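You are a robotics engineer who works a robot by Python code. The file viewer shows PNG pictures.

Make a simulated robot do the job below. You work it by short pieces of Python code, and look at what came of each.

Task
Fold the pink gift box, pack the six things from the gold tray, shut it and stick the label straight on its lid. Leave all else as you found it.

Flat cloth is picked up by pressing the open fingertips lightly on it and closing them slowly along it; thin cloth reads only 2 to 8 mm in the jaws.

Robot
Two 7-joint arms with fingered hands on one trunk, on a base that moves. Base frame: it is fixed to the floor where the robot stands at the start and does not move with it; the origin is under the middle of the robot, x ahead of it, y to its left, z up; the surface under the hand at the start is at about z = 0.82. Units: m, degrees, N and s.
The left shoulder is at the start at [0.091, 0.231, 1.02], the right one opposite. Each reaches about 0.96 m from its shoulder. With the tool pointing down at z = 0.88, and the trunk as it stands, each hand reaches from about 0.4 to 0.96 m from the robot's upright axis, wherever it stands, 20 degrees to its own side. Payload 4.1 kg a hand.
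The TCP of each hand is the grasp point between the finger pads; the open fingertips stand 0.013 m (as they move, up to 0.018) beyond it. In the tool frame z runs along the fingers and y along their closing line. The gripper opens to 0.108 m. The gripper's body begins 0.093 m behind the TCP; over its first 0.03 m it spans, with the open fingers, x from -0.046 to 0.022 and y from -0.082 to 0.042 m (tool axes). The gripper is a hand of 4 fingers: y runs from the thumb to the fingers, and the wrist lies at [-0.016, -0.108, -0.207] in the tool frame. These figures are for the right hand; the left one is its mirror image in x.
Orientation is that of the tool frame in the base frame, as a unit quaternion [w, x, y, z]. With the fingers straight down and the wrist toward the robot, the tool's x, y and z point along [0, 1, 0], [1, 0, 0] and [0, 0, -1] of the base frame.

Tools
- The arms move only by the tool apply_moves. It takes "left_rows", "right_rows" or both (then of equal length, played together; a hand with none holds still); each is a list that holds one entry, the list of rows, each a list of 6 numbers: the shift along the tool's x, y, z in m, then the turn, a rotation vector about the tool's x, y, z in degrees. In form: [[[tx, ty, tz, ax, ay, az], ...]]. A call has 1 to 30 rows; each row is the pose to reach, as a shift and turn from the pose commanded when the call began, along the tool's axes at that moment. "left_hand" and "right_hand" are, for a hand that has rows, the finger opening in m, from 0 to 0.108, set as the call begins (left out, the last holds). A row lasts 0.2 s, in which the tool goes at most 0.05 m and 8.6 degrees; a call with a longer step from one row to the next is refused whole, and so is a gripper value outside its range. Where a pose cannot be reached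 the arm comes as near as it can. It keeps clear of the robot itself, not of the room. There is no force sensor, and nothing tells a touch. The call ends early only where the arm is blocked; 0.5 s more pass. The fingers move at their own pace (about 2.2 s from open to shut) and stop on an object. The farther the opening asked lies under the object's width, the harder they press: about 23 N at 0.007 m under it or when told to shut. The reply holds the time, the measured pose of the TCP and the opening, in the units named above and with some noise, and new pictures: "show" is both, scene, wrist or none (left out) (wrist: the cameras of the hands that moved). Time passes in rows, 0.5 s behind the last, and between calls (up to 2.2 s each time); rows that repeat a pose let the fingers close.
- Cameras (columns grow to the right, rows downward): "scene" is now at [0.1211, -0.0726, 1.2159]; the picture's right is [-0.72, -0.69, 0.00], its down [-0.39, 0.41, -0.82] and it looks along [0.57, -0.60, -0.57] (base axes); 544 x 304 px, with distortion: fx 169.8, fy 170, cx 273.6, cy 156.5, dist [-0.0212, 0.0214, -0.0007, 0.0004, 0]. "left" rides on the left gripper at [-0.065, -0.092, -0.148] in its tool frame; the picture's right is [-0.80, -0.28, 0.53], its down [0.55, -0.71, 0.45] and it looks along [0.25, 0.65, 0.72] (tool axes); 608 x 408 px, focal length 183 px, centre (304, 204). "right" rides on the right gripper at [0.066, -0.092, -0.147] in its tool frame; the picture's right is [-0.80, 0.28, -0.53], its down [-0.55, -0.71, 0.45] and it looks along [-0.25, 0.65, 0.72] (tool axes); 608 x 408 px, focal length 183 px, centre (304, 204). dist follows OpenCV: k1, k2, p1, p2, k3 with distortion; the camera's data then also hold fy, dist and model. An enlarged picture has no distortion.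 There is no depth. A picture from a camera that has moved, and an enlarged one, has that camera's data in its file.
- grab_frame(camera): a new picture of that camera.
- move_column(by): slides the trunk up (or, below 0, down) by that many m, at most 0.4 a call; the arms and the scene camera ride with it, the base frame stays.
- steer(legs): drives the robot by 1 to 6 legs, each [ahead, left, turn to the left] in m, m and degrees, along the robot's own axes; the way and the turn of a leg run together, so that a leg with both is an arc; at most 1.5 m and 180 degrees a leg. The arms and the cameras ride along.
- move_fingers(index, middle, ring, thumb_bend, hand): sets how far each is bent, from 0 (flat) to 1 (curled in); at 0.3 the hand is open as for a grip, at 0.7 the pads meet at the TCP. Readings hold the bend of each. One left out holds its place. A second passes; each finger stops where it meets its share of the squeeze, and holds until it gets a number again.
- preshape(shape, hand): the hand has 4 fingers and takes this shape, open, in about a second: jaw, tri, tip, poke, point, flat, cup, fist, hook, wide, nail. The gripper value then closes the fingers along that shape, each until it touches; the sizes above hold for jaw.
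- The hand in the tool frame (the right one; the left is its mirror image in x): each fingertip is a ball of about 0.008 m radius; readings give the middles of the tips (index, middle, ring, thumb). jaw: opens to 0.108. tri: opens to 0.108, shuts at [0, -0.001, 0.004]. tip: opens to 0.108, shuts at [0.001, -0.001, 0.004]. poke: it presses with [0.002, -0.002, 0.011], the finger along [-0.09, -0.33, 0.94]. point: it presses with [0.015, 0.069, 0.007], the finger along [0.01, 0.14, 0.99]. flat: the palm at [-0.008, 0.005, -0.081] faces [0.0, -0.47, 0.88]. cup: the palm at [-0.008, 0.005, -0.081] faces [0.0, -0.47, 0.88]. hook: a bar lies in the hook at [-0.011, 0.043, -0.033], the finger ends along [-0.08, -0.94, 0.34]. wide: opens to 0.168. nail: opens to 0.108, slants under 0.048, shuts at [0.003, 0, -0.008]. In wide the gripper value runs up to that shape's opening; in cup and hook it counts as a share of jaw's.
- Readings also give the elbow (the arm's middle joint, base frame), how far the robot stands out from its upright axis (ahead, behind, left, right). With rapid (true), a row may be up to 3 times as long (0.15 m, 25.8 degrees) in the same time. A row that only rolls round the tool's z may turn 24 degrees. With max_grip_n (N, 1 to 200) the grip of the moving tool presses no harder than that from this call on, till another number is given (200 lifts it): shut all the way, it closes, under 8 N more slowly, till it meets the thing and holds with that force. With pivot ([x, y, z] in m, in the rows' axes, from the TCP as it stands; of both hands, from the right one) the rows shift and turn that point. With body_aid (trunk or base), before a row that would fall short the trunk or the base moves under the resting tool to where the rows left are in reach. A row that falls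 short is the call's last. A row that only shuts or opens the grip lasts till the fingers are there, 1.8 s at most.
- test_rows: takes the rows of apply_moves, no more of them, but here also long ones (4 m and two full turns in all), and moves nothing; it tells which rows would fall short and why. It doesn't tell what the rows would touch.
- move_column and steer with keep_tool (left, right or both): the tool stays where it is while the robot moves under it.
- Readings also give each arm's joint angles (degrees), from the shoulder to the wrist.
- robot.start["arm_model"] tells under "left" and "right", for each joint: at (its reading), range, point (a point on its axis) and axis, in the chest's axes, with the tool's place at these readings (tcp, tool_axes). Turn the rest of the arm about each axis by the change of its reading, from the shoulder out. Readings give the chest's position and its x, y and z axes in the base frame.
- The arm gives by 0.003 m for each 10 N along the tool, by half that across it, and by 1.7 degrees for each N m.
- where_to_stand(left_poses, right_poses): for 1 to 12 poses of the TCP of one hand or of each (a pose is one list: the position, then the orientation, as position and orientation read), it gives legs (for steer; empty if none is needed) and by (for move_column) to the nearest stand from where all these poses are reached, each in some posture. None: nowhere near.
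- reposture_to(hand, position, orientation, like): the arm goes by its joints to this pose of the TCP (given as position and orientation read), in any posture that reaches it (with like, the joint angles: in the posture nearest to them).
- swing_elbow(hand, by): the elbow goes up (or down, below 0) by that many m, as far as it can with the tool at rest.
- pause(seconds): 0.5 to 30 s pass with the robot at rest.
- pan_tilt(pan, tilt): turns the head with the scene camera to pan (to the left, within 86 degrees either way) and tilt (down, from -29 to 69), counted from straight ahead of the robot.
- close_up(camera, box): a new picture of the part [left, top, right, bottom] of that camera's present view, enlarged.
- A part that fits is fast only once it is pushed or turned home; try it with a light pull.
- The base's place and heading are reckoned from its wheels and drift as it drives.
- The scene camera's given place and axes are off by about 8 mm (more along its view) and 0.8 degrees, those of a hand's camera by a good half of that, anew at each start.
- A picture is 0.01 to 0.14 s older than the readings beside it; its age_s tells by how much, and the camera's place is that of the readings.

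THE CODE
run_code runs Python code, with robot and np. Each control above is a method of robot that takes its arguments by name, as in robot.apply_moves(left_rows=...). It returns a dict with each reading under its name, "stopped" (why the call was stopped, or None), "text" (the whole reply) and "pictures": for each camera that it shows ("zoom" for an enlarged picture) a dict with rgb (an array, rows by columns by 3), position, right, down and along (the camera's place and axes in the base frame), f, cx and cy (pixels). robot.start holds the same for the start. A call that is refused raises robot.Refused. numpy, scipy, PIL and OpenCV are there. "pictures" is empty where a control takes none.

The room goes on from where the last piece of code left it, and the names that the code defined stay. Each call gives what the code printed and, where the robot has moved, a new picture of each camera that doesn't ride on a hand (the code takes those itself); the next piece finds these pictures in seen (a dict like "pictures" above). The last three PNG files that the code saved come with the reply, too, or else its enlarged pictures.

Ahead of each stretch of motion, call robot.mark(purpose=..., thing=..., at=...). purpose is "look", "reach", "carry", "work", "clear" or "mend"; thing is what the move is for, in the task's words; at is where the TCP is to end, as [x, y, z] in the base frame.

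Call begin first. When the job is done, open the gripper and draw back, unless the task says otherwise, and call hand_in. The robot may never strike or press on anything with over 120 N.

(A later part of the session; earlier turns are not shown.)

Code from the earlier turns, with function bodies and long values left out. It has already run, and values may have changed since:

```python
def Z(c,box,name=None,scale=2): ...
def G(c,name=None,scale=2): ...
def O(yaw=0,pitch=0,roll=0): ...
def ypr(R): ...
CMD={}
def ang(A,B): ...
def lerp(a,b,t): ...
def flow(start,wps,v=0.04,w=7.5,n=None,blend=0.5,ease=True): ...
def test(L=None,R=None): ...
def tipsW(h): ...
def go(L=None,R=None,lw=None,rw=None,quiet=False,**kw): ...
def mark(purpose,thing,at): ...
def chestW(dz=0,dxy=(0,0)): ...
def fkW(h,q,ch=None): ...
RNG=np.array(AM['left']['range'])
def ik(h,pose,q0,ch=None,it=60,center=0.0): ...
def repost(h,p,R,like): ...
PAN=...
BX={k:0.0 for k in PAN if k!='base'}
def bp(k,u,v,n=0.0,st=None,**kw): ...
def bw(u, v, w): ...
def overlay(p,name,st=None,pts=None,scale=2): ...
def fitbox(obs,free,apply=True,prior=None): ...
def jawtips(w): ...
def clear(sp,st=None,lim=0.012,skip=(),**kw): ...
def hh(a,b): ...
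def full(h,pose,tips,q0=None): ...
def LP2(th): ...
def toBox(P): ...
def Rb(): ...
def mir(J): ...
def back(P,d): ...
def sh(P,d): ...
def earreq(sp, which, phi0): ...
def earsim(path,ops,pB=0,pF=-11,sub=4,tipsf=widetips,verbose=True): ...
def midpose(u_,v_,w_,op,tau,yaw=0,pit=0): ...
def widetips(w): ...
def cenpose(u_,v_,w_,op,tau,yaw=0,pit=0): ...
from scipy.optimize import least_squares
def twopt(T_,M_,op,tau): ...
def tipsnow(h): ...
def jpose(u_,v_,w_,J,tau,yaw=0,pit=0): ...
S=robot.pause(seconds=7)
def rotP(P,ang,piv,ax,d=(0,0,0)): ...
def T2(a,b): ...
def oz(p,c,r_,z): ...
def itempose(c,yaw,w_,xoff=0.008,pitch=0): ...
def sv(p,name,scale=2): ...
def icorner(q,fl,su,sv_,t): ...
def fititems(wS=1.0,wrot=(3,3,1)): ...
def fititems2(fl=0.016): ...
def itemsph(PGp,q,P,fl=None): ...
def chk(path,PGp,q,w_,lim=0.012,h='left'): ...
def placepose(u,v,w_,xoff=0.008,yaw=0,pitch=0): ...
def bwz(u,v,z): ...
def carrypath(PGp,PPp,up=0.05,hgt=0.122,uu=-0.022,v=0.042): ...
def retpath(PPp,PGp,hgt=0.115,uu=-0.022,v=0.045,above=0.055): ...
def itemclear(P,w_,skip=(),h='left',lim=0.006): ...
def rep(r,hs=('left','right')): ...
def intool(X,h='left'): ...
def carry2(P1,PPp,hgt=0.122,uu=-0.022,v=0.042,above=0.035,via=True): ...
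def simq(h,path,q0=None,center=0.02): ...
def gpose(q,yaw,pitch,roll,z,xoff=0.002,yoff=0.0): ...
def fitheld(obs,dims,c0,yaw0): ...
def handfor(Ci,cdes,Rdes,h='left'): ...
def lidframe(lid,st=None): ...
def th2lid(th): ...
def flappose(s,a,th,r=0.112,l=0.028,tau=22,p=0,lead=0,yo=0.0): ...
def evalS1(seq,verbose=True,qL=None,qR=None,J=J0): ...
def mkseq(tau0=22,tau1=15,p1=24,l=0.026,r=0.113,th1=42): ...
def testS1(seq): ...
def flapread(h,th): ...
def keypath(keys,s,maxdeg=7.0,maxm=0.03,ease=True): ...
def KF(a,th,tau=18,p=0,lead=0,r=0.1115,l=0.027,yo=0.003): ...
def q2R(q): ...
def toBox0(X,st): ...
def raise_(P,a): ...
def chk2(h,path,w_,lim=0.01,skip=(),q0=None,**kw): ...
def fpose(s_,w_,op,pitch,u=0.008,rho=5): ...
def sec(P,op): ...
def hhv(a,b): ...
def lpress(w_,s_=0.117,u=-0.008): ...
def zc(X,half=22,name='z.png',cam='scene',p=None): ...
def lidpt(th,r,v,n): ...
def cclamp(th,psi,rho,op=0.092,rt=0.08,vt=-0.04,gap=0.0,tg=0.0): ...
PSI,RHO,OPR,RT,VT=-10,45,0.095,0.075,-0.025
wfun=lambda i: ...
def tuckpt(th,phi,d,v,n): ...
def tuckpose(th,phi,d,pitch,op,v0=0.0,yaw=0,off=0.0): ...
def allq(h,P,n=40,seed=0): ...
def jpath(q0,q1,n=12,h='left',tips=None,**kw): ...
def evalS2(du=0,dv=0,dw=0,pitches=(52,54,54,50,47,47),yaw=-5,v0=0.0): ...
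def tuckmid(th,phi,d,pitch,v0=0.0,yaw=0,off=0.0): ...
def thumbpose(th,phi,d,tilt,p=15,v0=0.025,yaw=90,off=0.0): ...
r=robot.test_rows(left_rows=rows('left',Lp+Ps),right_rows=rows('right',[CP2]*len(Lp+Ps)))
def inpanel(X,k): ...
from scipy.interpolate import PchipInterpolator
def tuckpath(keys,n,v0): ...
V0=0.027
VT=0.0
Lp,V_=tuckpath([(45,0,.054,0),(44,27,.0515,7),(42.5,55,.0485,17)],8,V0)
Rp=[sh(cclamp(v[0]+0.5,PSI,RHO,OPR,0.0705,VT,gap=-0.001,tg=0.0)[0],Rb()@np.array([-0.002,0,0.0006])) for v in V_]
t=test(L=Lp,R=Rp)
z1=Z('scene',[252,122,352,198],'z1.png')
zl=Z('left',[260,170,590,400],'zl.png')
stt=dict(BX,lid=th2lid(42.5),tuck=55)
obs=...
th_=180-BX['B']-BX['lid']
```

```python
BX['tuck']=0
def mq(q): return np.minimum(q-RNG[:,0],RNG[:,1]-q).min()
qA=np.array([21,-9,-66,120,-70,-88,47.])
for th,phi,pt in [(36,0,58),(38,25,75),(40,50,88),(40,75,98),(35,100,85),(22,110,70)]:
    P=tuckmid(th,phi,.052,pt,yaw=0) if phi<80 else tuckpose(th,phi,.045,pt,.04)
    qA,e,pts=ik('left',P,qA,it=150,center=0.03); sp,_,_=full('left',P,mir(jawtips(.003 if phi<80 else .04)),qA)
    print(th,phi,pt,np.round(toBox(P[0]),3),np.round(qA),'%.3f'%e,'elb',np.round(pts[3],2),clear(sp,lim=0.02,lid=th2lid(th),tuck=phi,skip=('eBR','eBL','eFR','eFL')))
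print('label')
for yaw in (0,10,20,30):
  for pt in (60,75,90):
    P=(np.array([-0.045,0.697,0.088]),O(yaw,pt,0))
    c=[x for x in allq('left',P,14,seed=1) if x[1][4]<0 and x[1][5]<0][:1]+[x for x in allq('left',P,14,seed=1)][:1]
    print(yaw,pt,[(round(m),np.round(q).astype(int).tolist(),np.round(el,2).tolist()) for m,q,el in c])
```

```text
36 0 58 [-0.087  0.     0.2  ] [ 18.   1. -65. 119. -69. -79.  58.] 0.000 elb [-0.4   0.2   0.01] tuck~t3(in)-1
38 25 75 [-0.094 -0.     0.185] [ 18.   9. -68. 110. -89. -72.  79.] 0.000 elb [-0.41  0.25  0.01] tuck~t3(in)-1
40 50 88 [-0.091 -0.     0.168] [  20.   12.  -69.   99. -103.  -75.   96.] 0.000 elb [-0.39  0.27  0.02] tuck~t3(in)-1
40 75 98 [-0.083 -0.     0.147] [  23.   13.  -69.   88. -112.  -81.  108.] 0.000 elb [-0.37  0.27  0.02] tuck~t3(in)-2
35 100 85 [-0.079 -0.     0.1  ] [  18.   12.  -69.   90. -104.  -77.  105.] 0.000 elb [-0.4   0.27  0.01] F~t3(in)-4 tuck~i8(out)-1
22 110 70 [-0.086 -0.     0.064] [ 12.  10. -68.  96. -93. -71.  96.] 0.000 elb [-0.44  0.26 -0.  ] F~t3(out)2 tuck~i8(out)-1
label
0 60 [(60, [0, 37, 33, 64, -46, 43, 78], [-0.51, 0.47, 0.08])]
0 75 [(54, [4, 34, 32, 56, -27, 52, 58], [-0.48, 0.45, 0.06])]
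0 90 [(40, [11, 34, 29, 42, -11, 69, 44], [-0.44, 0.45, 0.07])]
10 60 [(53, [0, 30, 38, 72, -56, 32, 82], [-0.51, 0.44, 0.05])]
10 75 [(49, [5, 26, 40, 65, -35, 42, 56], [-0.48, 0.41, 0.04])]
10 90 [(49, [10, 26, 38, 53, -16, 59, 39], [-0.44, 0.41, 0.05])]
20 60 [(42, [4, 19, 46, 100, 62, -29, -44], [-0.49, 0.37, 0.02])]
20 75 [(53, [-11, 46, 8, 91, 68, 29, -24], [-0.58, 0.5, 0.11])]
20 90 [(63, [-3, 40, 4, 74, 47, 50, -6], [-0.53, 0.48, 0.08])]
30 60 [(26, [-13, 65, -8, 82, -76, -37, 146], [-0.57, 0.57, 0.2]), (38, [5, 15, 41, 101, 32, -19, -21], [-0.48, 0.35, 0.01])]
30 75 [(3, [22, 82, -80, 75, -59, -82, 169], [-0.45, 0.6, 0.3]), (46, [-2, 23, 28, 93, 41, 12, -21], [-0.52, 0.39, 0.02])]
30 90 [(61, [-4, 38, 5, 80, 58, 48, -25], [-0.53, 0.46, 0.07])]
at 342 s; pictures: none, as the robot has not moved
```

```python
qc=np.array(S['left_joint angles'],float); PLc=CMD['left']; ch=chestW()
PT0=back(tuckmid(33,0,.052,60),0.06); qT,e,_=ik('left',PT0,[18,1,-65,119,-69,-79,58],it=100); print(np.round(qT),e)
spR,_,_=full('right',CMD['right'],jawtips(OPR))
BOXPTS=np.array([bp(k,u,v,lid=l_) for l_ in (th2lid(31),th2lid(43)) for k in ('lid','tuck','F','sL') for u,v in PAN[k][3]]+[lidpt(t_,r_,v_,0) for t_ in (31,43) for r_ in (0.08,0.155,0.223) for v_ in (-.1,-.05,0,.05,.1)]+[x[1] for x in spR])
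def keypts(q):
    p,R,pts,axs=fkW('left',q,ch); return p,R,np.array([p,p+R@[0,0.07,0],p+R@[0,-0.07,0],p+R@[-0.07,-0.099,-0.155],p+R@[0.016,-0.108,-0.207],pts[3]]),pts
def pen(q):
    p,R,K_,pts=keypts(q)
    dbox=np.linalg.norm(K_[:,None]-BOXPTS[None],axis=2).min()
    dtab=np.where(K_[:,0]>-0.26,K_[:,2],1).min()
    dbody=np.linalg.norm(K_[:5,:2]-ch[0][:2],axis=1).min()
    dcard=(0.2-K_[:,0]).min()
    return p,R,dbox,dtab,dbody,dcard
def cost(x,show=False):
    qs,qe=x[:7],x[7:]; res=[]; prev=None
    for t in np.linspace(0,1,9):
        p,R,dbox,dtab,dbody,dcard=pen(qs*(1-t)+qe*t)
        res+=[30*max(0,0.11-dbox),30*max(0,0.12-dtab),30*max(0,0.33-dbody),30*max(0,0.12-dcard)]
        if prev is not None: res+=list(6*(p-prev[0]))+[ang(R,prev[1])/60]
        if t==0: res+=list(3*(p-PLc[0]))+[ang(R,PLc[1])/110]
        if t==1: res+=list(3*(p-PT0[0]))+[ang(R,PT0[1])/110]
        prev=(p,R)
        if show: print('%.2f'%t,np.round(p,3),ypr(R),'box %.2f tab %.2f body %.2f'%(dbox,dtab,dbody))
    res+=list((qs[:3]-qc[:3])/90)+list((qe[:3]-qT[:3])/90)+[max(0,25-qs[5])/10,max(0,qe[5]+25)/10]
    return np.array(res)
best=[]
for qs0,qe0 in [([100,45,-95,95,-90,35,10],[30,25,-70,95,-80,-40,50]),([100,45,-95,95,-120,35,50],[30,25,-70,95,-80,-40,50])]:
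    so=least_squares(cost,np.r_[qs0,qe0].astype(float),bounds=(np.r_[RNG[:,0],RNG[:,0]]+8,np.r_[RNG[:,1],RNG[:,1]]-8),max_nfev=60)
    print(so.cost,np.round(so.x[:7]),np.round(so.x[7:])); cost(so.x,True); best.append(so.x)
```

```text
[ 15.  -0. -72. 124. -76. -83.  53.] 4.274985773480592e-05
28.551903369093363 [ 99.  50. -97.  93. -95.  42.   5.] [ 38.  32. -60. 105.  -4.  -2.  68.]
0.00 [0.099 0.011 0.208] [120.5 -67.3 -17.5] box 0.08 tab 0.15 body 0.58
0.12 [ 0.051 -0.043  0.177] [127.8 -72.3   5.5] box 0.04 tab 0.11 body 0.56
0.25 [ 0.009 -0.088  0.164] [136.4 -71.8  29.1] box 0.03 tab 0.11 body 0.55
0.38 [-0.022 -0.121  0.163] [152.6 -61.6  51.7] box 0.04 tab 0.13 body 0.54
0.50 [-0.041 -0.143  0.168] [-163.5  -22.6   66.8] box 0.02 tab 0.16 body 0.53
0.62 [-0.048 -0.153  0.172] [-106.9   29.7   58.1] box 0.03 tab 0.15 body 0.50
0.75 [-0.047 -0.154  0.171] [-84.6  47.8  35.8] box 0.03 tab 0.13 body 0.47
0.88 [-0.04  -0.145  0.162] [-74.4  53.4  10.6] box 0.03 tab 0.11 body 0.45
1.00 [-0.033 -0.131  0.142] [-67.4  54.4 -15.4] box 0.03 tab 0.09 body 0.44
12.535549137462 [ 92.  91. -89.  93. -34.  36.  70.] [ 64.  41. -98. 121. -79. -22.  87.]
0.00 [0.078 0.322 0.388] [-89.1   1.   50.4] box 0.33 tab 0.39 body 0.68
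0.12 [0.086 0.263 0.323] [-95.2  -2.8  49.6] box 0.25 tab 0.32 body 0.66
0.25 [0.079 0.2   0.262] [-100.5   -4.4   49.5] box 0.17 tab 0.26 body 0.63
0.38 [0.058 0.134 0.208] [-104.5   -3.4   50.1] box 0.10 tab 0.20 body 0.59
0.50 [0.021 0.068 0.163] [-106.9    0.3   51.3] box 0.04 tab 0.16 body 0.55
0.62 [-0.029  0.004  0.132] [-106.8    7.2   52.8] box 0.03 tab 0.13 body 0.49
0.75 [-0.09  -0.056  0.115] [-103.6   17.8   54.1] box 0.05 tab 0.10 body 0.43
0.88 [-0.158 -0.108  0.115] [-97.3  31.8  54.4] box 0.08 tab 0.09 body 0.37
1.00 [-0.231 -0.149  0.132] [-88.8  48.1  52.6] box 0.11 tab 0.10 body 0.31
at 342 s; pictures: none, as the robot has not moved
```

```python
rng=np.random.default_rng(3); C_=[]
import time; t0=time.time()
while time.time()-t0<100:
    qs=np.array([rng.uniform(85,120),rng.uniform(30,85),rng.uniform(-110,-80),rng.uniform(75,135),rng.uniform(-120,-50),rng.uniform(20,85),rng.uniform(-10,80)])
    ps_,Rs_,dbox,dtab,dbody,dcard=pen(qs)
    if dbox<0.12 or dtab<0.14 or dbody<0.33 or dcard<0.12: continue
    for k in range(6):
        qe=np.array([rng.uniform(5,50),rng.uniform(5,60),rng.uniform(-85,-45),rng.uniform(80,135),rng.uniform(-110,-50),rng.uniform(-95,-25),rng.uniform(20,100)])
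        pe_,Re_,dbox,dtab,dbody,dcard=pen(qe)
        if dbox<0.10 or dtab<0.12 or dbody<0.33 or dcard<0.12: continue
        r_=cost(np.r_[qs,qe]); C_.append(((r_**2).sum(),qs,qe))
C_.sort(key=lambda a:a[0]); print(len(C_))
for c,qs,qe in C_[:3]:
    so=least_squares(cost,np.r_[qs,qe],bounds=(np.r_[RNG[:,0],RNG[:,0]]+8,np.r_[RNG[:,1],RNG[:,1]]-8),max_nfev=40,x_scale=10)
    print(round(c,1),round(2*so.cost,1),np.round(so.x[:7]),np.round(so.x[7:])); cost(so.x,True); best.append(so.x)
```

```text
4823
3.2 2.4 [110.  58. -96. 125. -59.  43.  21.] [ 46.  43. -64. 135. -74. -25.  64.]
0.00 [-0.204 -0.047  0.271] [121.2 -57.9  20.5] box 0.11 tab 0.22 body 0.36
0.12 [-0.217 -0.078  0.264] [123.  -63.2  30.9] box 0.11 tab 0.26 body 0.35
0.25 [-0.228 -0.104  0.265] [124.5 -68.3  42.4] box 0.11 tab 0.27 body 0.34
0.38 [-0.237 -0.124  0.274] [125.4 -73.6  54.9] box 0.11 tab 0.27 body 0.33
0.50 [-0.24  -0.137  0.29 ] [124.6 -80.3  68.2] box 0.11 tab 0.27 body 0.34
0.62 [-0.237 -0.141  0.309] [112.2 -98.4  81.9] box 0.11 tab 0.25 body 0.35
0.75 [-0.228 -0.134  0.33 ] [-16.6 127.1  82.1] box 0.12 tab 0.24 body 0.36
0.88 [-0.212 -0.117  0.348] [-29.3 108.6  67.7] box 0.11 tab 0.23 body 0.34
1.00 [-0.193 -0.089  0.363] [-28.6 102.8  52.8] box 0.11 tab 0.19 body 0.33
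3.3 2.5 [109.  54. -92. 124. -62.  48.  28.] [ 45.  43. -63. 134. -77. -25.  67.]
0.00 [-0.205 -0.053  0.272] [124.3 -54.2  18.8] box 0.11 tab 0.22 body 0.36
0.12 [-0.219 -0.085  0.263] [126.  -59.5  30. ] box 0.11 tab 0.26 body 0.34
0.25 [-0.231 -0.111  0.264] [127.6 -64.5  42.2] box 0.11 tab 0.26 body 0.33
0.38 [-0.239 -0.132  0.273] [128.7 -69.4  55.3] box 0.11 tab 0.27 body 0.33
0.50 [-0.243 -0.144  0.289] [128.5 -75.5  69. ] box 0.11 tab 0.27 body 0.34
0.62 [-0.239 -0.147  0.309] [117.2 -92.5  83.1] box 0.11 tab 0.25 body 0.35
0.75 [-0.229 -0.139  0.33 ] [-22.7 121.8  81.4] box 0.12 tab 0.24 body 0.36
0.88 [-0.213 -0.119  0.349] [-29.6 108.8  66.7] box 0.11 tab 0.23 body 0.34
1.00 [-0.193 -0.088  0.363] [-27.8 104.   51.8] box 0.11 tab 0.32 body 0.33
3.3 2.5 [110.  57. -95. 125. -60.  41.  22.] [ 43.  40. -64. 136. -66. -25.  48.]
0.00 [-0.2   -0.061  0.283] [120.6 -61.2  20.9] box 0.11 tab 0.23 body 0.37
0.12 [-0.218 -0.091  0.275] [120.4 -66.4  31.7] box 0.12 tab 0.27 body 0.35
0.25 [-0.235 -0.116  0.275] [119.9 -72.2  43.2] box 0.12 tab 0.28 body 0.33
0.38 [-0.246 -0.135  0.284] [118.4 -79.1  55.3] box 0.11 tab 0.28 body 0.33
0.50 [-0.251 -0.147  0.3  ] [113.5 -89.7  67.8] box 0.11 tab 0.27 body 0.33
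0.62 [-0.247 -0.149  0.318] [  91.9 -117.3   79.5] box 0.11 tab 0.25 body 0.34
0.75 [-0.235 -0.141  0.337] [  8.  152.1  80.8] box 0.12 tab 0.24 body 0.35
0.88 [-0.216 -0.122  0.352] [-19.3 117.6  69.2] box 0.12 tab 0.21 body 0.34
1.00 [-0.192 -0.093  0.359] [-23.  105.6  56. ] box 0.11 tab 0.32 body 0.33
at 342 s; pictures: none, as the robot has not moved
```

```python
for op,rt in ((0.095,0.075),(0.085,0.075),(0.08,0.075),(0.095,0.09)):
    for th in (38,22):
        P,p=cclamp(th,PSI,RHO,op,rt,0.01); sp,q,e=full('right',P,jawtips(op))
        print(op,rt,th,round(p),np.round([toBox(x) for x in P[0]+jawtips(op)[2:]@P[1].T],3).tolist(),np.round(q),clear(sp,lim=0.008,skip=('eBR','eBL'),lid=th2lid(th)))
PT0=back(tuckmid(35,0,.052,60),0.05); qT,e,_=ik('left',PT0,[18,1,-65,119,-69,-79,58],it=100)
def cost(x,show=False):
    qs,qe=x[:7],x[7:]; res=[]; prev=None
    for t in np.linspace(0,1,9):
        p,R,dbox,dtab,dbody,dcard=pen(qs*(1-t)+qe*t)
        res+=[40*max(0,0.125-dbox),30*max(0,0.14-dtab),40*max(0,0.36-dbody),30*max(0,0.12-dcard),30*max(0,0.29-p[2])]
        if prev is not None: res+=list(7*(p-prev[0]))+[ang(R,prev[1])/45]
        if t==0: res+=list(2.5*(p-PLc[0]))+[ang(R,PLc[1])/75]
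        if t==1: res+=list(2.5*(p-PT0[0]))+[ang(R,PT0[1])/75]
        prev=(p,R)
        if show: print('%.2f'%t,np.round(p,3),ypr(R),'box %.2f tab %.2f body %.2f'%(dbox,dtab,dbody))
    res+=list((qs[:3]-qc[:3])/60)+list((qe[:3]-qT[:3])/90)+[max(0,30-qs[5])/10,max(0,qe[5]+40)/10]
    return np.array(res)
so=least_squares(cost,best[-1],bounds=(np.r_[RNG[:,0],RNG[:,0]]+10,np.r_[RNG[:,1],RNG[:,1]]-10),max_nfev=80,x_scale=10)
print(round(2*so.cost,1),np.round(so.x[:7]),np.round(so.x[7:])); cost(so.x,True); XQ=so.x
Ps_=fkW('left',XQ[:7],ch)[:2]; Pe_=fkW('left',XQ[7:],ch)[:2]
print('turns',ang(PLc[1],Ps_[1]),ang(Ps_[1],Pe_[1]),ang(Pe_[1],PT0[1]))
```

```text
0.095 0.075 38 -47 [[0.09, -0.026, 0.043], [0.028, 0.01, 0.129]] [  83.   49.  -99.   75.  -54.   47. -117.] B~r8(out)-0 lid~t3(out)-1
0.095 0.075 22 -38 [[0.09, -0.026, 0.037], [0.016, 0.01, 0.112]] [  84.   52. -102.   83.  -62.   36. -112.] B~r8(out)-1 lid~t3(out)-1
0.085 0.075 38 -41 [[0.091, -0.025, 0.056], [0.028, 0.01, 0.129]] [  85.   52. -100.   80.  -58.   41. -114.] B~r8(out)-0 lid~t3(out)-1
0.085 0.075 22 -31 [[0.09, -0.025, 0.052], [0.016, 0.01, 0.112]] [  88.   54. -105.   88.  -70.   28. -105.] B~r8(out)-1 lid~t3(out)-1
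0.08 0.075 38 -38 [[0.091, -0.025, 0.062], [0.028, 0.01, 0.129]] [  86.   53. -101.   82.  -61.   38. -112.] B~r8(out)-0 lid~t3(out)-1
0.08 0.075 22 -26 [[0.091, -0.025, 0.06], [0.016, 0.01, 0.112]] [  91.   55. -109.   92.  -77.   22.  -98.] B~r8(out)-1 lid~t3(out)-1
0.095 0.09 38 -38 [[0.091, -0.026, 0.063], [0.016, 0.01, 0.138]] [  86.   53. -101.   84.  -61.   38. -111.] B~r8(out)-1 lid~t3(out)-1
0.095 0.09 22 -26 [[0.091, -0.026, 0.06], [0.002, 0.01, 0.118]] [  92.   55. -110.   93.  -79.   22.  -96.] B~r8(out)-0 lid~t3(out)-1
Traceback (most recent call last):
  File "code273", line 18, in <module>
    so=least_squares(cost,best[-1],bounds=(np.r_[RNG[:,0],RNG[:,0]]+10,np.r_[RNG[:,1],RNG[:,1]]-10),max_nfev=80,x_scale=10)
ValueError: Initial guess is outside of provided bounds
at 342 s; pictures: none, as the robot has not moved
```

```python
lo,hi=np.r_[RNG[:,0],RNG[:,0]]+9,np.r_[RNG[:,1],RNG[:,1]]-9
so=least_squares(cost,np.clip(best[-1],lo+.1,hi-.1),bounds=(lo,hi),max_nfev=80,x_scale=10)
print(round(2*so.cost,1),np.round(so.x[:7]),np.round(so.x[7:])); cost(so.x,True); XQ=so.x
Ps_=fkW('left',XQ[:7],ch)[:2]; Pe_=fkW('left',XQ[7:],ch)[:2]
print('turns',ang(PLc[1],Ps_[1]),ang(Ps_[1],Pe_[1]),ang(Pe_[1],PT0[1]))
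# what the rows would give
Lp=flow(PLc,[sh(PLc,(-0.01,0,0.035)),Ps_],v=0.035,w=7.5); qq=simq('left',Lp); print(len(Lp),np.round(qq[-1][0]))
Lp2=flow(Pe_,[PT0],v=0.035,w=7.5); q2=simq('left',Lp2,q0=XQ[7:]); print(len(Lp2),[np.round(a[0]).astype(int).tolist() for a in q2[::3]],np.round(q2[-1][0]),q2[-1][1])
t=test(L=Lp)
```

```text
4.0 [117.  52. -97. 120. -51.  43.  19.] [ 57.  44. -67. 133. -51. -40.  61.]
0.00 [-0.204 -0.096  0.313] [119.5 -58.2  20.2] box 0.12 tab 0.26 body 0.37
0.12 [-0.214 -0.127  0.312] [122.  -64.5  32.2] box 0.14 tab 0.26 body 0.36
0.25 [-0.22  -0.152  0.32 ] [124.4 -70.1  45.2] box 0.15 tab 0.32 body 0.36
0.38 [-0.22  -0.168  0.334] [126.6 -75.3  59.2] box 0.13 tab 0.33 body 0.37
0.50 [-0.212 -0.175  0.352] [127.8 -81.1  73.9] box 0.12 tab 0.32 body 0.38
0.62 [-0.197 -0.171  0.371] [  84.1 -131.7   88.8] box 0.12 tab 0.30 body 0.38
0.75 [-0.176 -0.156  0.388] [-38.8  98.3  75.1] box 0.13 tab 0.29 body 0.37
0.88 [-0.149 -0.129  0.398] [-36.6  93.   59.4] box 0.13 tab 0.28 body 0.37
1.00 [-0.12  -0.091  0.399] [-32.4  88.9  43.7] box 0.12 tab 0.25 body 0.36
turns 64.1690076273601 129.7057220993322 65.83607168118493
11 [107.  50. -83. 119. -60.  52.  27.]
11 [[56, 42, -69, 134, -51, -45, 59], [46, 28, -74, 135, -56, -67, 53], [36, 15, -76, 131, -64, -82, 53], [28, 5, -76, 125, -69, -93, 58]] [ 27.   4. -76. 124. -70. -94.  58.] 0.00013962464624009505
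every row is in reach
left fingertips at the last pose, as now bent (base frame): [[0.312, -0.621, 1.08], [0.294, -0.627, 1.084], [0.278, -0.629, 1.093], [0.351, -0.671, 1.18]]
at 344 s; pictures: scene
```

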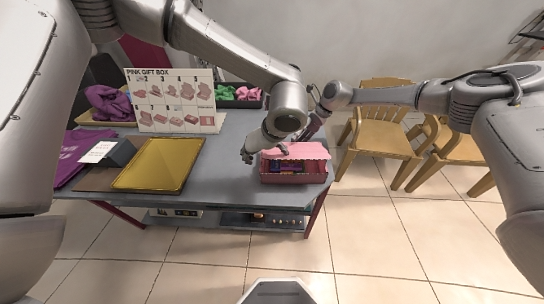

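```python
OPR=0.086; RT=0.08; VT=0.003
def RP(th,gap=0.0,tg=0.0): return sh(cclamp(th,PSI,RHO,OPR,RT,VT,gap=gap,tg=tg)[0],Rb()@np.array([-0.0015,0,0.0008]))
C1=RP(37,gap=0.0)
Rp=flow(CMD['right'],[sh(lerp(CMD['right'],C1,0.5),Rb()@np.array([0.004,0,0.001])),C1],v=0.006,w=3)
Lp=flow(PLc,[sh(PLc,(-0.005,0,0.04)),Ps_],v=0.035,w=7.5)
Lp=[sh(PLc,(0,0,0.001)),sh(PLc,(0,0,0.005))]+flow(sh(PLc,(0,0,0.005)),[sh(PLc,(-0.005,0,0.045)),Ps_],v=0.035,w=7.5)
print(len(Lp),len(Rp))
sL=chk2('left',Lp,lambda i:max(0.03,0.105-0.01*(i+1)),lim=0.012,lid=th2lid(37)); sR=chk2('right',Rp,OPR,lim=0.002,lid=th2lid(33))
print([round(float(hhv(a,sR[-1])),3) for a in sL])
t=test(L=Lp,R=Rp); assert 'short' not in t['text']
mark('mend',"tuck flap of the pink gift box's lid",Ps_[0])
go(L=Lp,R=Rp,lw=0.03,rw=OPR)
z1=Z('scene',[252,122,352,198],'z1.png'); overlay(z1,'z1.png')
```

```text
13 7
   l 0 [-0.069  0.088  0.17 ] tuck~t1(out)-9 
   l 1 [-0.069  0.088  0.174] tuck~t2(in)-7 
   l 2 [-0.071  0.088  0.192] tuck~t3(out)-7 
   l 3 [-0.081  0.08   0.22 ] tuck~m8(in)1 
   l 4 [-0.093  0.068  0.232] tuck~m8(in)-1 
   l 5 [-0.105  0.055  0.243] tuck~i8(out)7 
  q end [107.  50. -84. 119. -60.  52.  27.]
   r 0 [ 0.074 -0.007  0.093] B~r8(out)-3 
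   r 1 [ 0.074 -0.007  0.096] B~r8(out)-1 
   r 2 [ 0.073 -0.006  0.099] B~r8(out)-0 
   r 3 [ 0.071 -0.005  0.101] B~r8(out)0 
   r 4 [ 0.068 -0.005  0.103] B~r8(out)-1 
   r 5 [ 0.066 -0.004  0.105] B~r8(out)-2 
   r 6 [ 0.065 -0.004  0.106] B~r8(out)-2 
  q end [  86.   54. -101.   84.  -61.   38. -112.]
[0.099, 0.1, 0.111, 0.133, 0.146, 0.155, 0.164, 0.171, 0.171, 0.173, 0.177, 0.182, 0.184]
every row is in reach
left fingertips at the last pose, as now bent (base frame): [[0.312, -0.621, 1.08], [0.294, -0.627, 1.084], [0.278, -0.629, 1.093], [0.351, -0.671, 1.18]]
right fingertips at the last pose, as now bent (base frame): [[0.621, -0.677, 0.894], [0.609, -0.688, 0.885], [0.598, -0.702, 0.878], [0.531, -0.654, 0.954]]
t 350.1 stopped None chest z 1.1893
  l [-0.2029 -0.097   0.3118] [119.5 -58.2  20.6] err mm [ 1.4 -0.9 -1.1] deg 0.4 w 0.0296 wide [0.59, 0.59, 0.59, 0.59]
     tips [[-0.0091, 0.0219, 0.004], [0.0098, 0.023, 0.0038], [0.0266, 0.023, -0.0006], [0.0005, -0.0237, 0.0032]] q [107.6, 50.6, -84.3, 119.4, -59.6, 50.8, 26.7] elb [-0.2   0.36  0.55]
  r [ 0.0413 -0.0808  0.1052] [-38.3 -44.3  28.9] err mm [ 1.7 -0.6 -0.6] deg 0.5 w 0.0853 jaw [0.38, 0.38, 0.38, 0.38]
     tips [[0.0087, 0.0498, 0.004], [-0.0106, 0.051, 0.0038], [-0.0275, 0.0512, 0.0005], [-0.0063, -0.0506, 0.0029]] q [84.8, 53.8, -99.9, 83.1, -61.4, 38.2, -112.6] elb [-0.19 -0.45  0.41]
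at 350 s; pictures: scene, z1.png
```

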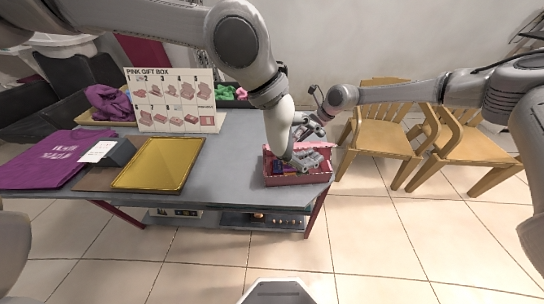

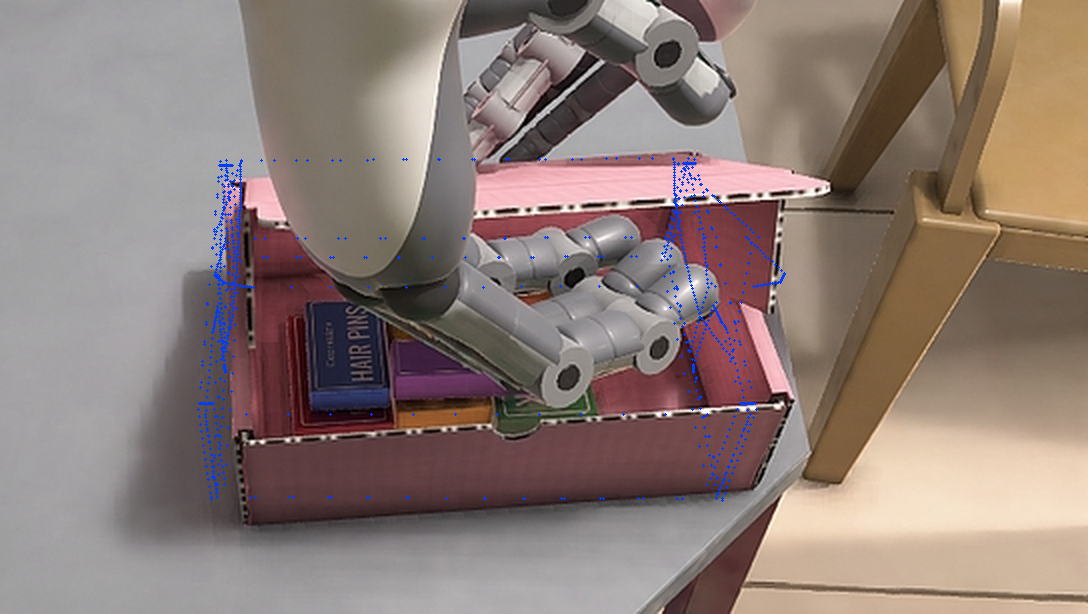

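```python
pr=G('right','r.png'); pl=G('left','l.png')
obs=[(z1,'F',-0.1525,0.121,239,443),(z1,'F',-0.1525,-0.121,788,403),(z1,'F',-0.0795,0.121,247,522),(z1,'F',-0.0795,-0.121,756,485),
(z1,'dR',0.2796,-0.177,773,311),(z1,'dL',0.2796,0.177,252,346),(z1,'tuck',0.371,-0.103,828,186),(z1,'tuck',0.371,0.103,252,213)]
st=fitbox(obs,['x','y','yaw','lid','dR','dL'])
th_=180-BX['B']-BX['lid']; print('theta',th_)
print('R thumb on lid',inpanel(tipsW('right')[3],'lid')-[.153,0,0],'R ring',inpanel(tipsW('right')[2],'B'))
X=bw(-0.0805,-0.124,0); print('FR corner',np.round(X,3),(X[0]+0.18)*0.738+(X[1]+0.135)*0.674)
overlay(pr,'r.png'); overlay(pl,'l.png')
```

```text
{'x': np.float64(-0.0302), 'y': np.float64(-0.0848), 'yaw': np.float64(3.9), 'lid': np.float64(51.2), 'dR': np.float64(87.1), 'dL': np.float64(90.0)} res mm [1.2 2.2 1.  5.2 0.3 0.5 1.4 5.4]
theta 40.37400489358968
R thumb on lid [ 0.0763  0.0088 -0.0084] R ring [ 0.1382 -0.0301 -0.013 ]
FR corner [-0.102 -0.214  0.   ] 0.0042414765538374075
at 350 s; pictures: r.png, l.png
```

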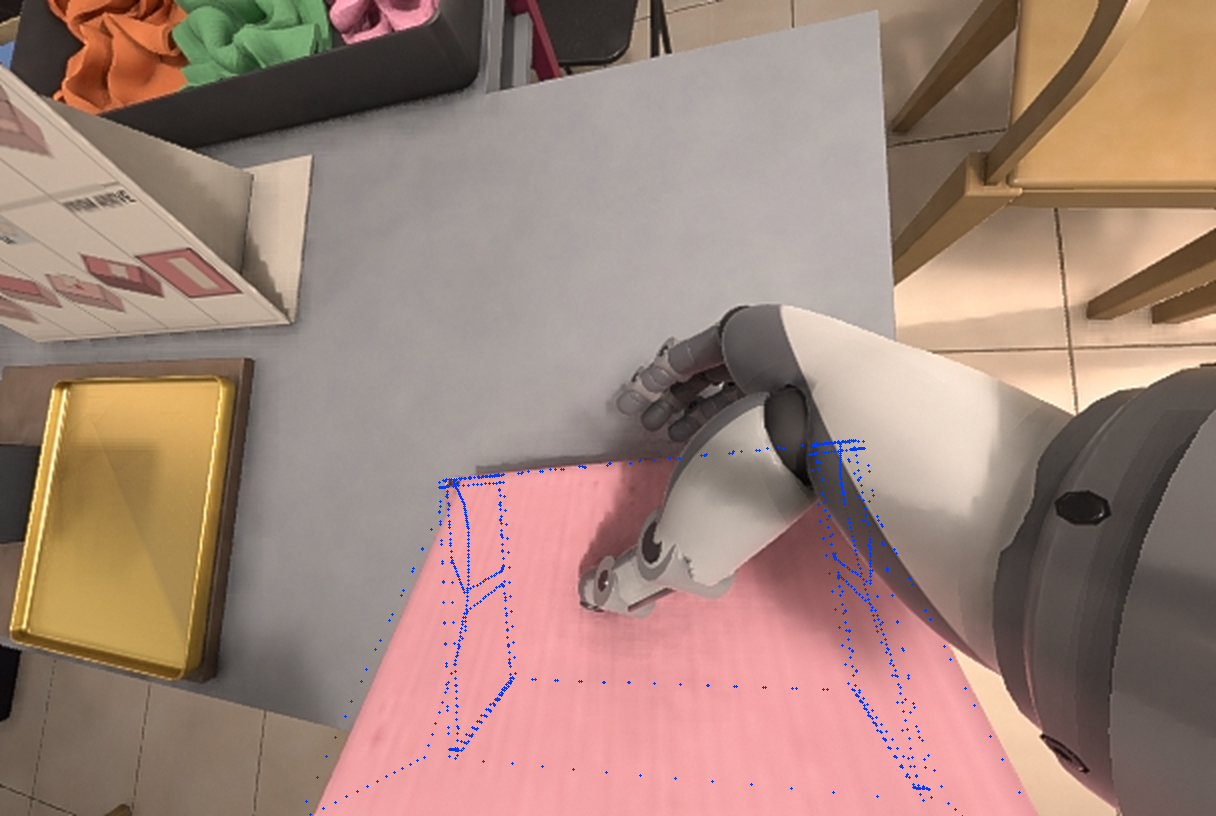

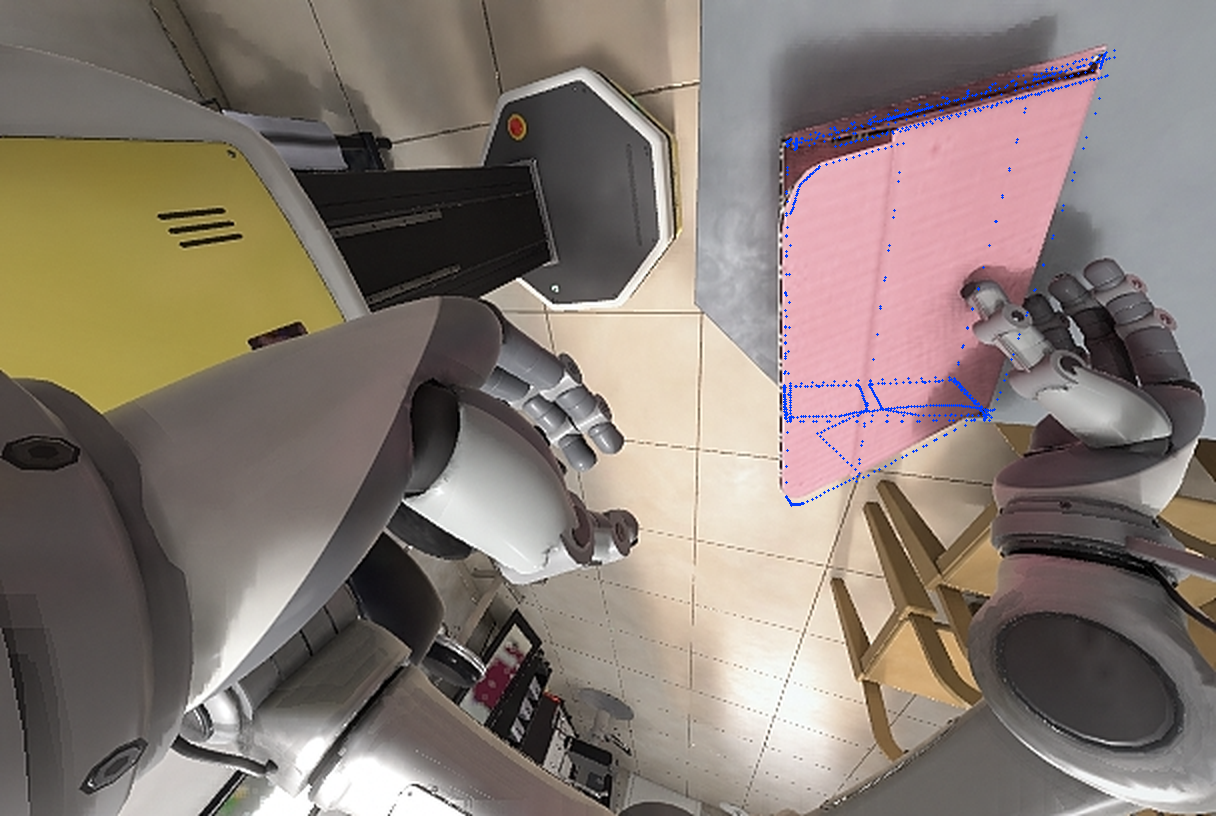

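```python
obs+=[(pl,'lid',0.308,0.113,893,131),(pl,'lid',0.153,0.113,1097,73),(pl,'F',-0.1525,0.121,783,141),(pl,'tuck',0.371,-0.103,790,504)]
st=fitbox(obs,['x','y','yaw','lid','dR','dL']); th_=180-BX['B']-BX['lid']; print('theta',th_)
ch=chestW(); qs=np.array(S['left_joint angles'],float)
spR,_,_=full('right',CMD['right'],jawtips(OPR))
BOXPTS=np.array([bp(k,u,v) for k in ('lid','tuck','F','sL') for u,v in PAN[k][3]]+[lidpt(th_,r_,v_,0) for r_ in (0.08,0.155,0.223) for v_ in (-.1,-.05,0,.05,.1)]+[x[1] for x in spR])
PT0=back(tuckmid(th_,0,.052,62),0.05); qT,e,_=ik('left',PT0,[18,1,-65,119,-69,-79,58],it=100); print(np.round(qT))
def cost2(qe,show=False):
    res=[]; prev=None
    for t in np.linspace(0,1,9):
        p,R,dbox,dtab,dbody,dcard=pen(qs*(1-t)+qe*t)
        res+=[40*max(0,0.11-dbox),30*max(0,0.12-dtab),40*max(0,0.33-dbody),30*max(0,0.275-p[2])]
        if prev is not None: res+=list(4*(p-prev[0]))+[ang(R,prev[1])/60]
        if t==1: res+=list(4*(p-PT0[0]))+[ang(R,PT0[1])/50]
        prev=(p,R)
        if show: print('%.2f'%t,np.round(p,3),ypr(R),'box %.2f tab %.2f body %.2f'%(dbox,dtab,dbody))
    return np.array(res+list((qe[:3]-qT[:3])/50)+[max(0,qe[5]+40)/10])
so=least_squares(cost2,XQ[7:],bounds=(lo[:7],hi[:7]),max_nfev=80,x_scale=10); QE=so.x; print(np.round(QE)); cost2(QE,True)
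Pe_=fkW('left',QE,ch)[:2]; print(ang(Pe_[1],PT0[1]))
sps=jpath(qs,QE,9); print([hh(a,spR) for a in sps])
```

```text
{'x': np.float64(-0.0317), 'y': np.float64(-0.0836), 'yaw': np.float64(4.3), 'lid': np.float64(51.1), 'dR': np.float64(86.6), 'dL': np.float64(90.7)} res mm [1.  2.8 2.4 5.8 0.4 1.1 1.5 5.3 2.7 2.2 2.7 0.6]
theta 40.4951458541697
[ 19.  -6. -70. 117. -79. -85.  54.]
[ 37.   9. -56. 119. -69. -62.  52.]
0.00 [-0.206 -0.095  0.309] [119.4 -58.3  20.5] box 0.12 tab 0.25 body 0.37
0.12 [-0.225 -0.156  0.308] [116.4 -68.9  35. ] box 0.14 tab 0.31 body 0.36
0.25 [-0.239 -0.205  0.325] [110.4 -82.6  50.6] box 0.13 tab 0.33 body 0.37
0.38 [-0.242 -0.236  0.356] [  94.6 -106.7   65.8] box 0.11 tab 0.31 body 0.38
0.50 [-0.227 -0.245  0.392] [  46.3 -164.    73.9] box 0.11 tab 0.29 body 0.37
0.62 [-0.194 -0.232  0.422] [  1.4 140.6  64.3] box 0.12 tab 0.23 body 0.36
0.75 [-0.149 -0.197  0.434] [-10.2 116.5  47.4] box 0.13 tab 0.17 body 0.35
0.88 [-0.101 -0.143  0.42 ] [-10.  100.9  29.6] box 0.13 tab 0.12 body 0.34
1.00 [-0.063 -0.077  0.377] [-3.7 86.5 13. ] box 0.11 tab 0.27 body 0.33
29.562002786157652
0.00 [-0.175  0.002  0.309] [119.4 -58.3  20.5] elb [-0.2   0.37  0.55] 
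0.12 [-0.198 -0.058  0.308] [116.4 -68.9  35. ] elb [-0.17  0.35  0.49] 
0.25 [-0.216 -0.105  0.325] [110.4 -82.6  50.6] elb [-0.15  0.34  0.43] 
0.38 [-0.221 -0.136  0.356] [  94.6 -106.7   65.8] elb [-0.15  0.32  0.37] 
0.50 [-0.207 -0.147  0.392] [  46.3 -164.    73.9] elb [-0.15  0.31  0.3 ] 
0.62 [-0.173 -0.136  0.422] [  1.4 140.6  64.3] elb [-0.17  0.29  0.23] 
0.75 [-0.126 -0.104  0.434] [-10.2 116.5  47.4] elb [-0.2   0.27  0.17] 
0.88 [-0.074 -0.054  0.42 ] [-10.  100.9  29.6] elb [-0.24  0.25  0.12] 
1.00 [-0.03   0.009  0.377] [-3.7 86.5 13. ] elb [-0.28  0.23  0.07] 
['t3/w0 185', 't3/w0 182', 't2/w0 189', 'm8/fa7 161', 'i8/fa7 133', 'i8/fa7 130', 't2/w0 146', 't3/w0 119', 't3/cam 107']
at 350 s; pictures: none, as the robot has not moved
```

```python
mark('reach',"tuck flap of the pink gift box's lid",Pe_[0])
r=repost('left',Pe_[0],Pe_[1],QE)
print(r['text'][:300])
pl=G('left','l.png'); z1=Z('scene',[252,122,352,198],'z1.png'); overlay(z1,'z1.png'); overlay(pl,'l.png')
```

```text
Traceback (most recent call last):
  File "code278", line 2, in <module>
    r=repost('left',Pe_[0],Pe_[1],QE)
  File "code17", line 3, in repost
    r=robot.reposture_to(hand=h,position=[float(a) for a in toB(p)],orientation=R2q(WR@R),like=[float(a) for a in like])
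Refused: it found no way there; nothing moved
at 350 s; pictures: scene
```

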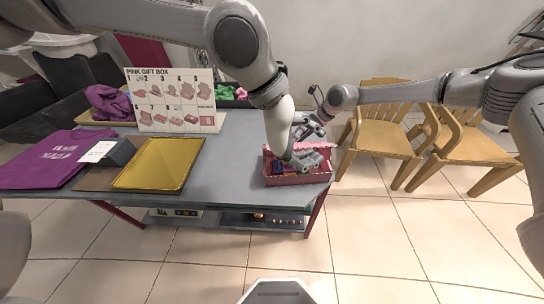

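```python
def dev(qs,qe):
    P=np.array([fkW('left',qs*(1-t)+qe*t,ch)[0] for t in np.linspace(0,1,11)]); a,b=P[0],P[-1]
    s=np.clip((P-a)@(b-a)/((b-a)@(b-a)),0,1); return np.linalg.norm(P-a-s[:,None]*(b-a),axis=1).max(), min(a[2],b[2])-P[:,2].min()
print(dev(qs,QE))
cand=[]
for wd,q6max in ((10,-40),(20,-30)):
    def cost3(qe): return np.r_[cost2(qe)[:-1],max(0,qe[5]-q6max)/10,wd*max(0,dev(qs,qe)[0]-0.06)]
    so=least_squares(cost3,XQ[7:],bounds=(lo[:7],hi[:7]),max_nfev=60,x_scale=10); print(np.round(so.x),dev(qs,so.x)); cost2(so.x,True); cand.append(so.x)
    sps=jpath(qs,so.x,5); print([hh(a,spR) for a in sps])
```

```text
(np.float64(0.17502305908937235), np.float64(0.0024939546978614557))
[ 37.  29. -56. 132. -64. -49.  66.] (np.float64(0.11715465245428641), np.float64(0.0038283261676724245))
0.00 [-0.206 -0.095  0.309] [119.4 -58.3  20.5] box 0.12 tab 0.25 body 0.37
0.12 [-0.225 -0.137  0.306] [119.9 -66.   35.4] box 0.14 tab 0.31 body 0.35
0.25 [-0.238 -0.169  0.317] [119.2 -74.4  51.6] box 0.13 tab 0.32 body 0.35
0.38 [-0.241 -0.188  0.34 ] [113.9 -87.1  68.6] box 0.11 tab 0.31 body 0.36
0.50 [-0.23  -0.192  0.367] [  62.3 -146.2   83.3] box 0.11 tab 0.29 body 0.37
0.62 [-0.207 -0.178  0.392] [-21.9 121.6  72.1] box 0.12 tab 0.26 body 0.36
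0.75 [-0.173 -0.146  0.407] [-28.1 106.4  53.5] box 0.13 tab 0.21 body 0.35
0.88 [-0.135 -0.098  0.406] [-25.7  98.1  34.7] box 0.13 tab 0.15 body 0.35
1.00 [-0.1   -0.035  0.386] [-19.6  90.6  16.3] box 0.11 tab 0.27 body 0.34
0.00 [-0.175  0.002  0.309] [119.4 -58.3  20.5] elb [-0.2   0.37  0.55] 
0.25 [-0.212 -0.07   0.317] [119.2 -74.4  51.6] elb [-0.16  0.37  0.44] 
0.50 [-0.206 -0.093  0.367] [  62.3 -146.2   83.3] elb [-0.17  0.37  0.32] 
0.75 [-0.146 -0.052  0.407] [-28.1 106.4  53.5] elb [-0.21  0.37  0.21] 
1.00 [-0.064  0.053  0.386] [-19.6  90.6  16.3] elb [-0.28  0.36  0.11] 
['t3/w0 185', 't3/w0 190', 't3/w0 187', 't3/w0 161', 't3/cam 156']
[ 31.  37. -50. 135. -72. -38.  81.] (np.float64(0.08296876628449419), np.float64(0.005830537134489944))
0.00 [-0.206 -0.095  0.309] [119.4 -58.3  20.5] box 0.12 tab 0.25 body 0.37
0.12 [-0.221 -0.128  0.303] [122.  -64.7  35.1] box 0.13 tab 0.30 body 0.35
0.25 [-0.232 -0.152  0.31 ] [124.2 -70.5  51.3] box 0.13 tab 0.31 body 0.35
0.38 [-0.235 -0.164  0.327] [125.1 -76.8  68.6] box 0.11 tab 0.31 body 0.35
0.50 [-0.228 -0.164  0.35 ] [ 104.  -104.6   86.4] box 0.11 tab 0.28 body 0.36
0.62 [-0.211 -0.148  0.373] [-37.  107.6  74.2] box 0.12 tab 0.26 body 0.37
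0.75 [-0.186 -0.116  0.39 ] [-36.1 101.5  55.2] box 0.13 tab 0.20 body 0.35
0.88 [-0.157 -0.068  0.397] [-31.8  98.   36.2] box 0.12 tab 0.34 body 0.34
1.00 [-0.131 -0.005  0.392] [-25.6  94.9  17.6] box 0.11 tab 0.33 body 0.33
0.00 [-0.175  0.002  0.309] [119.4 -58.3  20.5] elb [-0.2   0.37  0.55] 
0.25 [-0.205 -0.053  0.31 ] [124.2 -70.5  51.3] elb [-0.17  0.38  0.44] 
0.50 [-0.202 -0.065  0.35 ] [ 104.  -104.6   86.4] elb [-0.18  0.4   0.32] 
0.75 [-0.156 -0.021  0.39 ] [-36.1 101.5  55.2] elb [-0.23  0.41  0.2 ] 
1.00 [-0.093  0.085  0.392] [-25.6  94.9  17.6] elb [-0.32  0.42  0.11] 
['t3/w0 185', 't3/w0 187', 't3/w0 184', 't3/w0 176', 't3/cam 195']
at 350 s; pictures: none, as the robot has not moved
```

```python
for qe in cand:
    Pe_=fkW('left',qe,ch)[:2]
    mark('reach',"tuck flap of the pink gift box's lid",Pe_[0])
    try:
        r=repost('left',Pe_[0],Pe_[1],qe); print('done',np.round(qe)); break
    except robot.Refused as e: print('refused',e)
pl=G('left','l.png'); z1=Z('scene',[252,122,352,198],'z1.png'); overlay(z1,'z1.png'); overlay(pl,'l.png')
```

```text
refused it found no way there; nothing moved
refused it found no way there; nothing moved
at 350 s; pictures: scene, z1.png, l.png
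```

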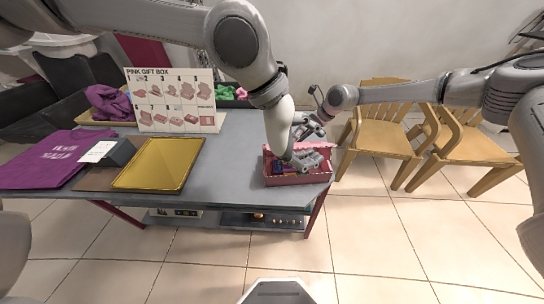

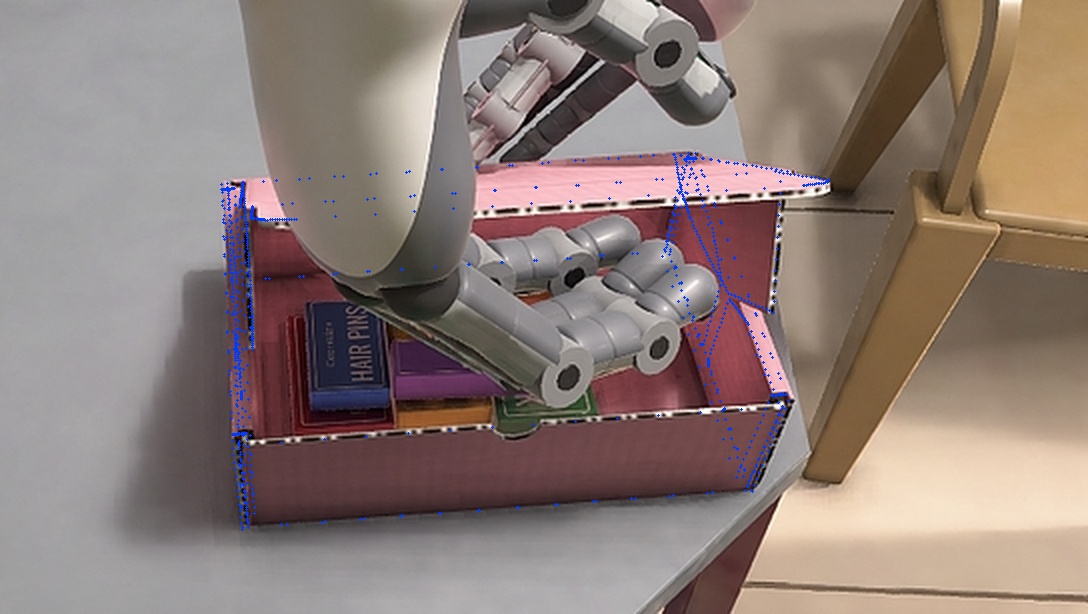

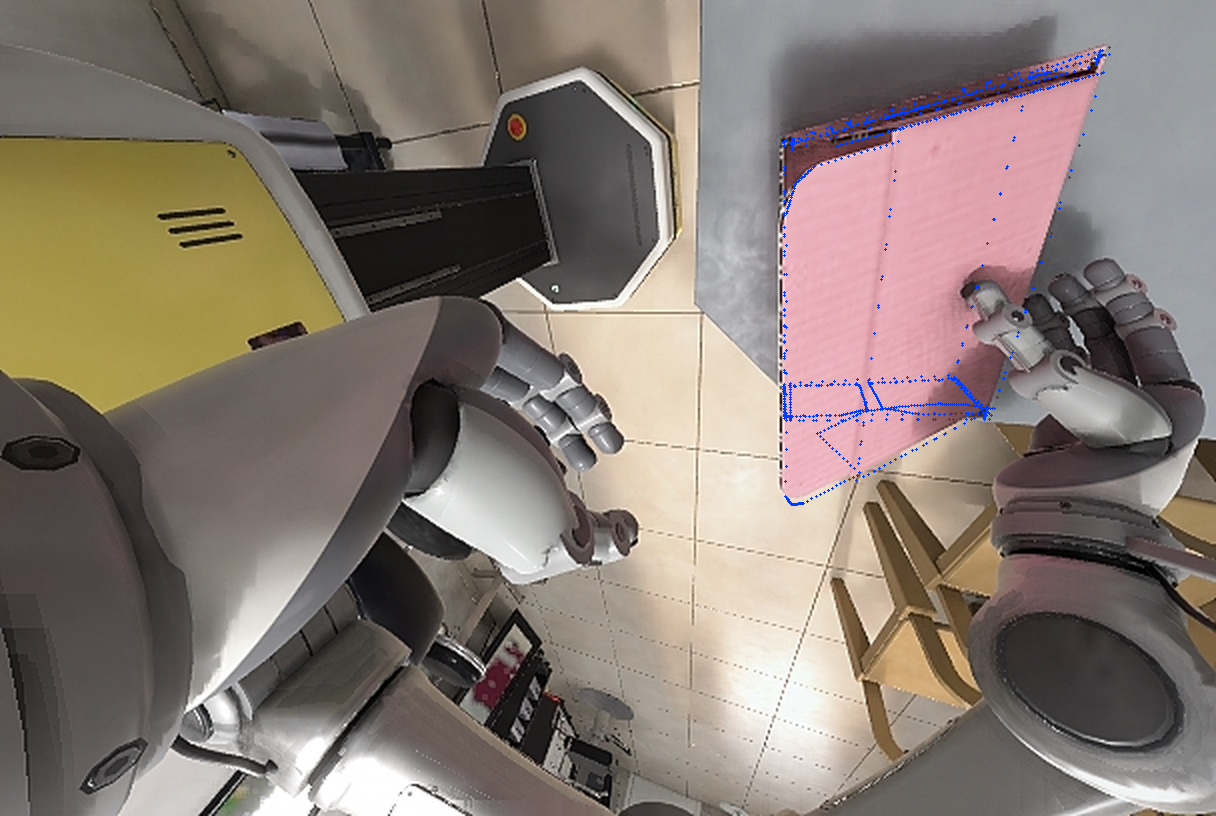

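```python
def selfmotion(h,q0,down=True,steps=200,show=10):
    q=np.array(q0,float); P=fkW(h,q,ch)[:2]; out=[]; prev=None
    for i in range(steps):
        p,R,pts,axs=fkW(h,q,ch); J=np.vstack([np.cross(axs,p-pts).T,0.25*axs.T]); n=np.linalg.svd(J)[2][-1]
        if prev is None:
            dz=fkW(h,q+n,ch)[2][3][2]-pts[3][2]; n=n*(-1 if (dz>0)==down else 1)
        elif n@prev<0: n=-n
        prev=n; q2=q+2*n
        if mq(q2)<1: break
        q,e,pts=ik(h,P,q2,ch=ch); out.append((q.copy(),pts[3].copy()))
        if show and i%show==0: print(i,np.round(q).astype(int).tolist(),np.round(pts[3],2))
        if len(out)>3 and down and out[-1][1][2]>out[-2][1][2]: break
    return out
sm=selfmotion('left',qs)
PLc=CMD['left']
for k in range(20,len(sm),15):
    Lp=flow(PLc,[PT0],v=0.035,w=7.5); qq=simq('left',Lp,q0=sm[k][0])
    print(k,np.round(sm[k][1],2),len(Lp),np.round(qq[-1][0]).astype(int).tolist(),'err %.3f'%max(a[1] for a in qq),'margin',round(min(mq(a[0]) for a in qq)))
```

```text
0 [107, 50, -83, 119, -60, 52, 27] [-0.19  0.37  0.55]
10 [98, 48, -71, 118, -67, 61, 33] [-0.18  0.37  0.49]
20 [89, 43, -59, 118, -73, 71, 37] [-0.16  0.36  0.44]
30 [81, 37, -48, 117, -79, 82, 40] [-0.15  0.33  0.38]
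40 [74, 28, -38, 117, -85, 94, 42] [-0.15  0.3   0.32]
50 [68, 19, -29, 116, -90, 107, 43] [-0.15  0.26  0.27]
20 [-0.16  0.36  0.44] 24 [141, -15, -112, 117, -117, 115, -10] err 0.000 margin 0
35 [-0.15  0.32  0.35] 24 [141, -15, -112, 117, -117, 115, -10] err 0.000 margin 0
50 [-0.15  0.26  0.27] 24 [141, -15, -112, 117, -117, 115, -10] err 0.000 margin 0
at 350 s; pictures: none, as the robot has not moved
```

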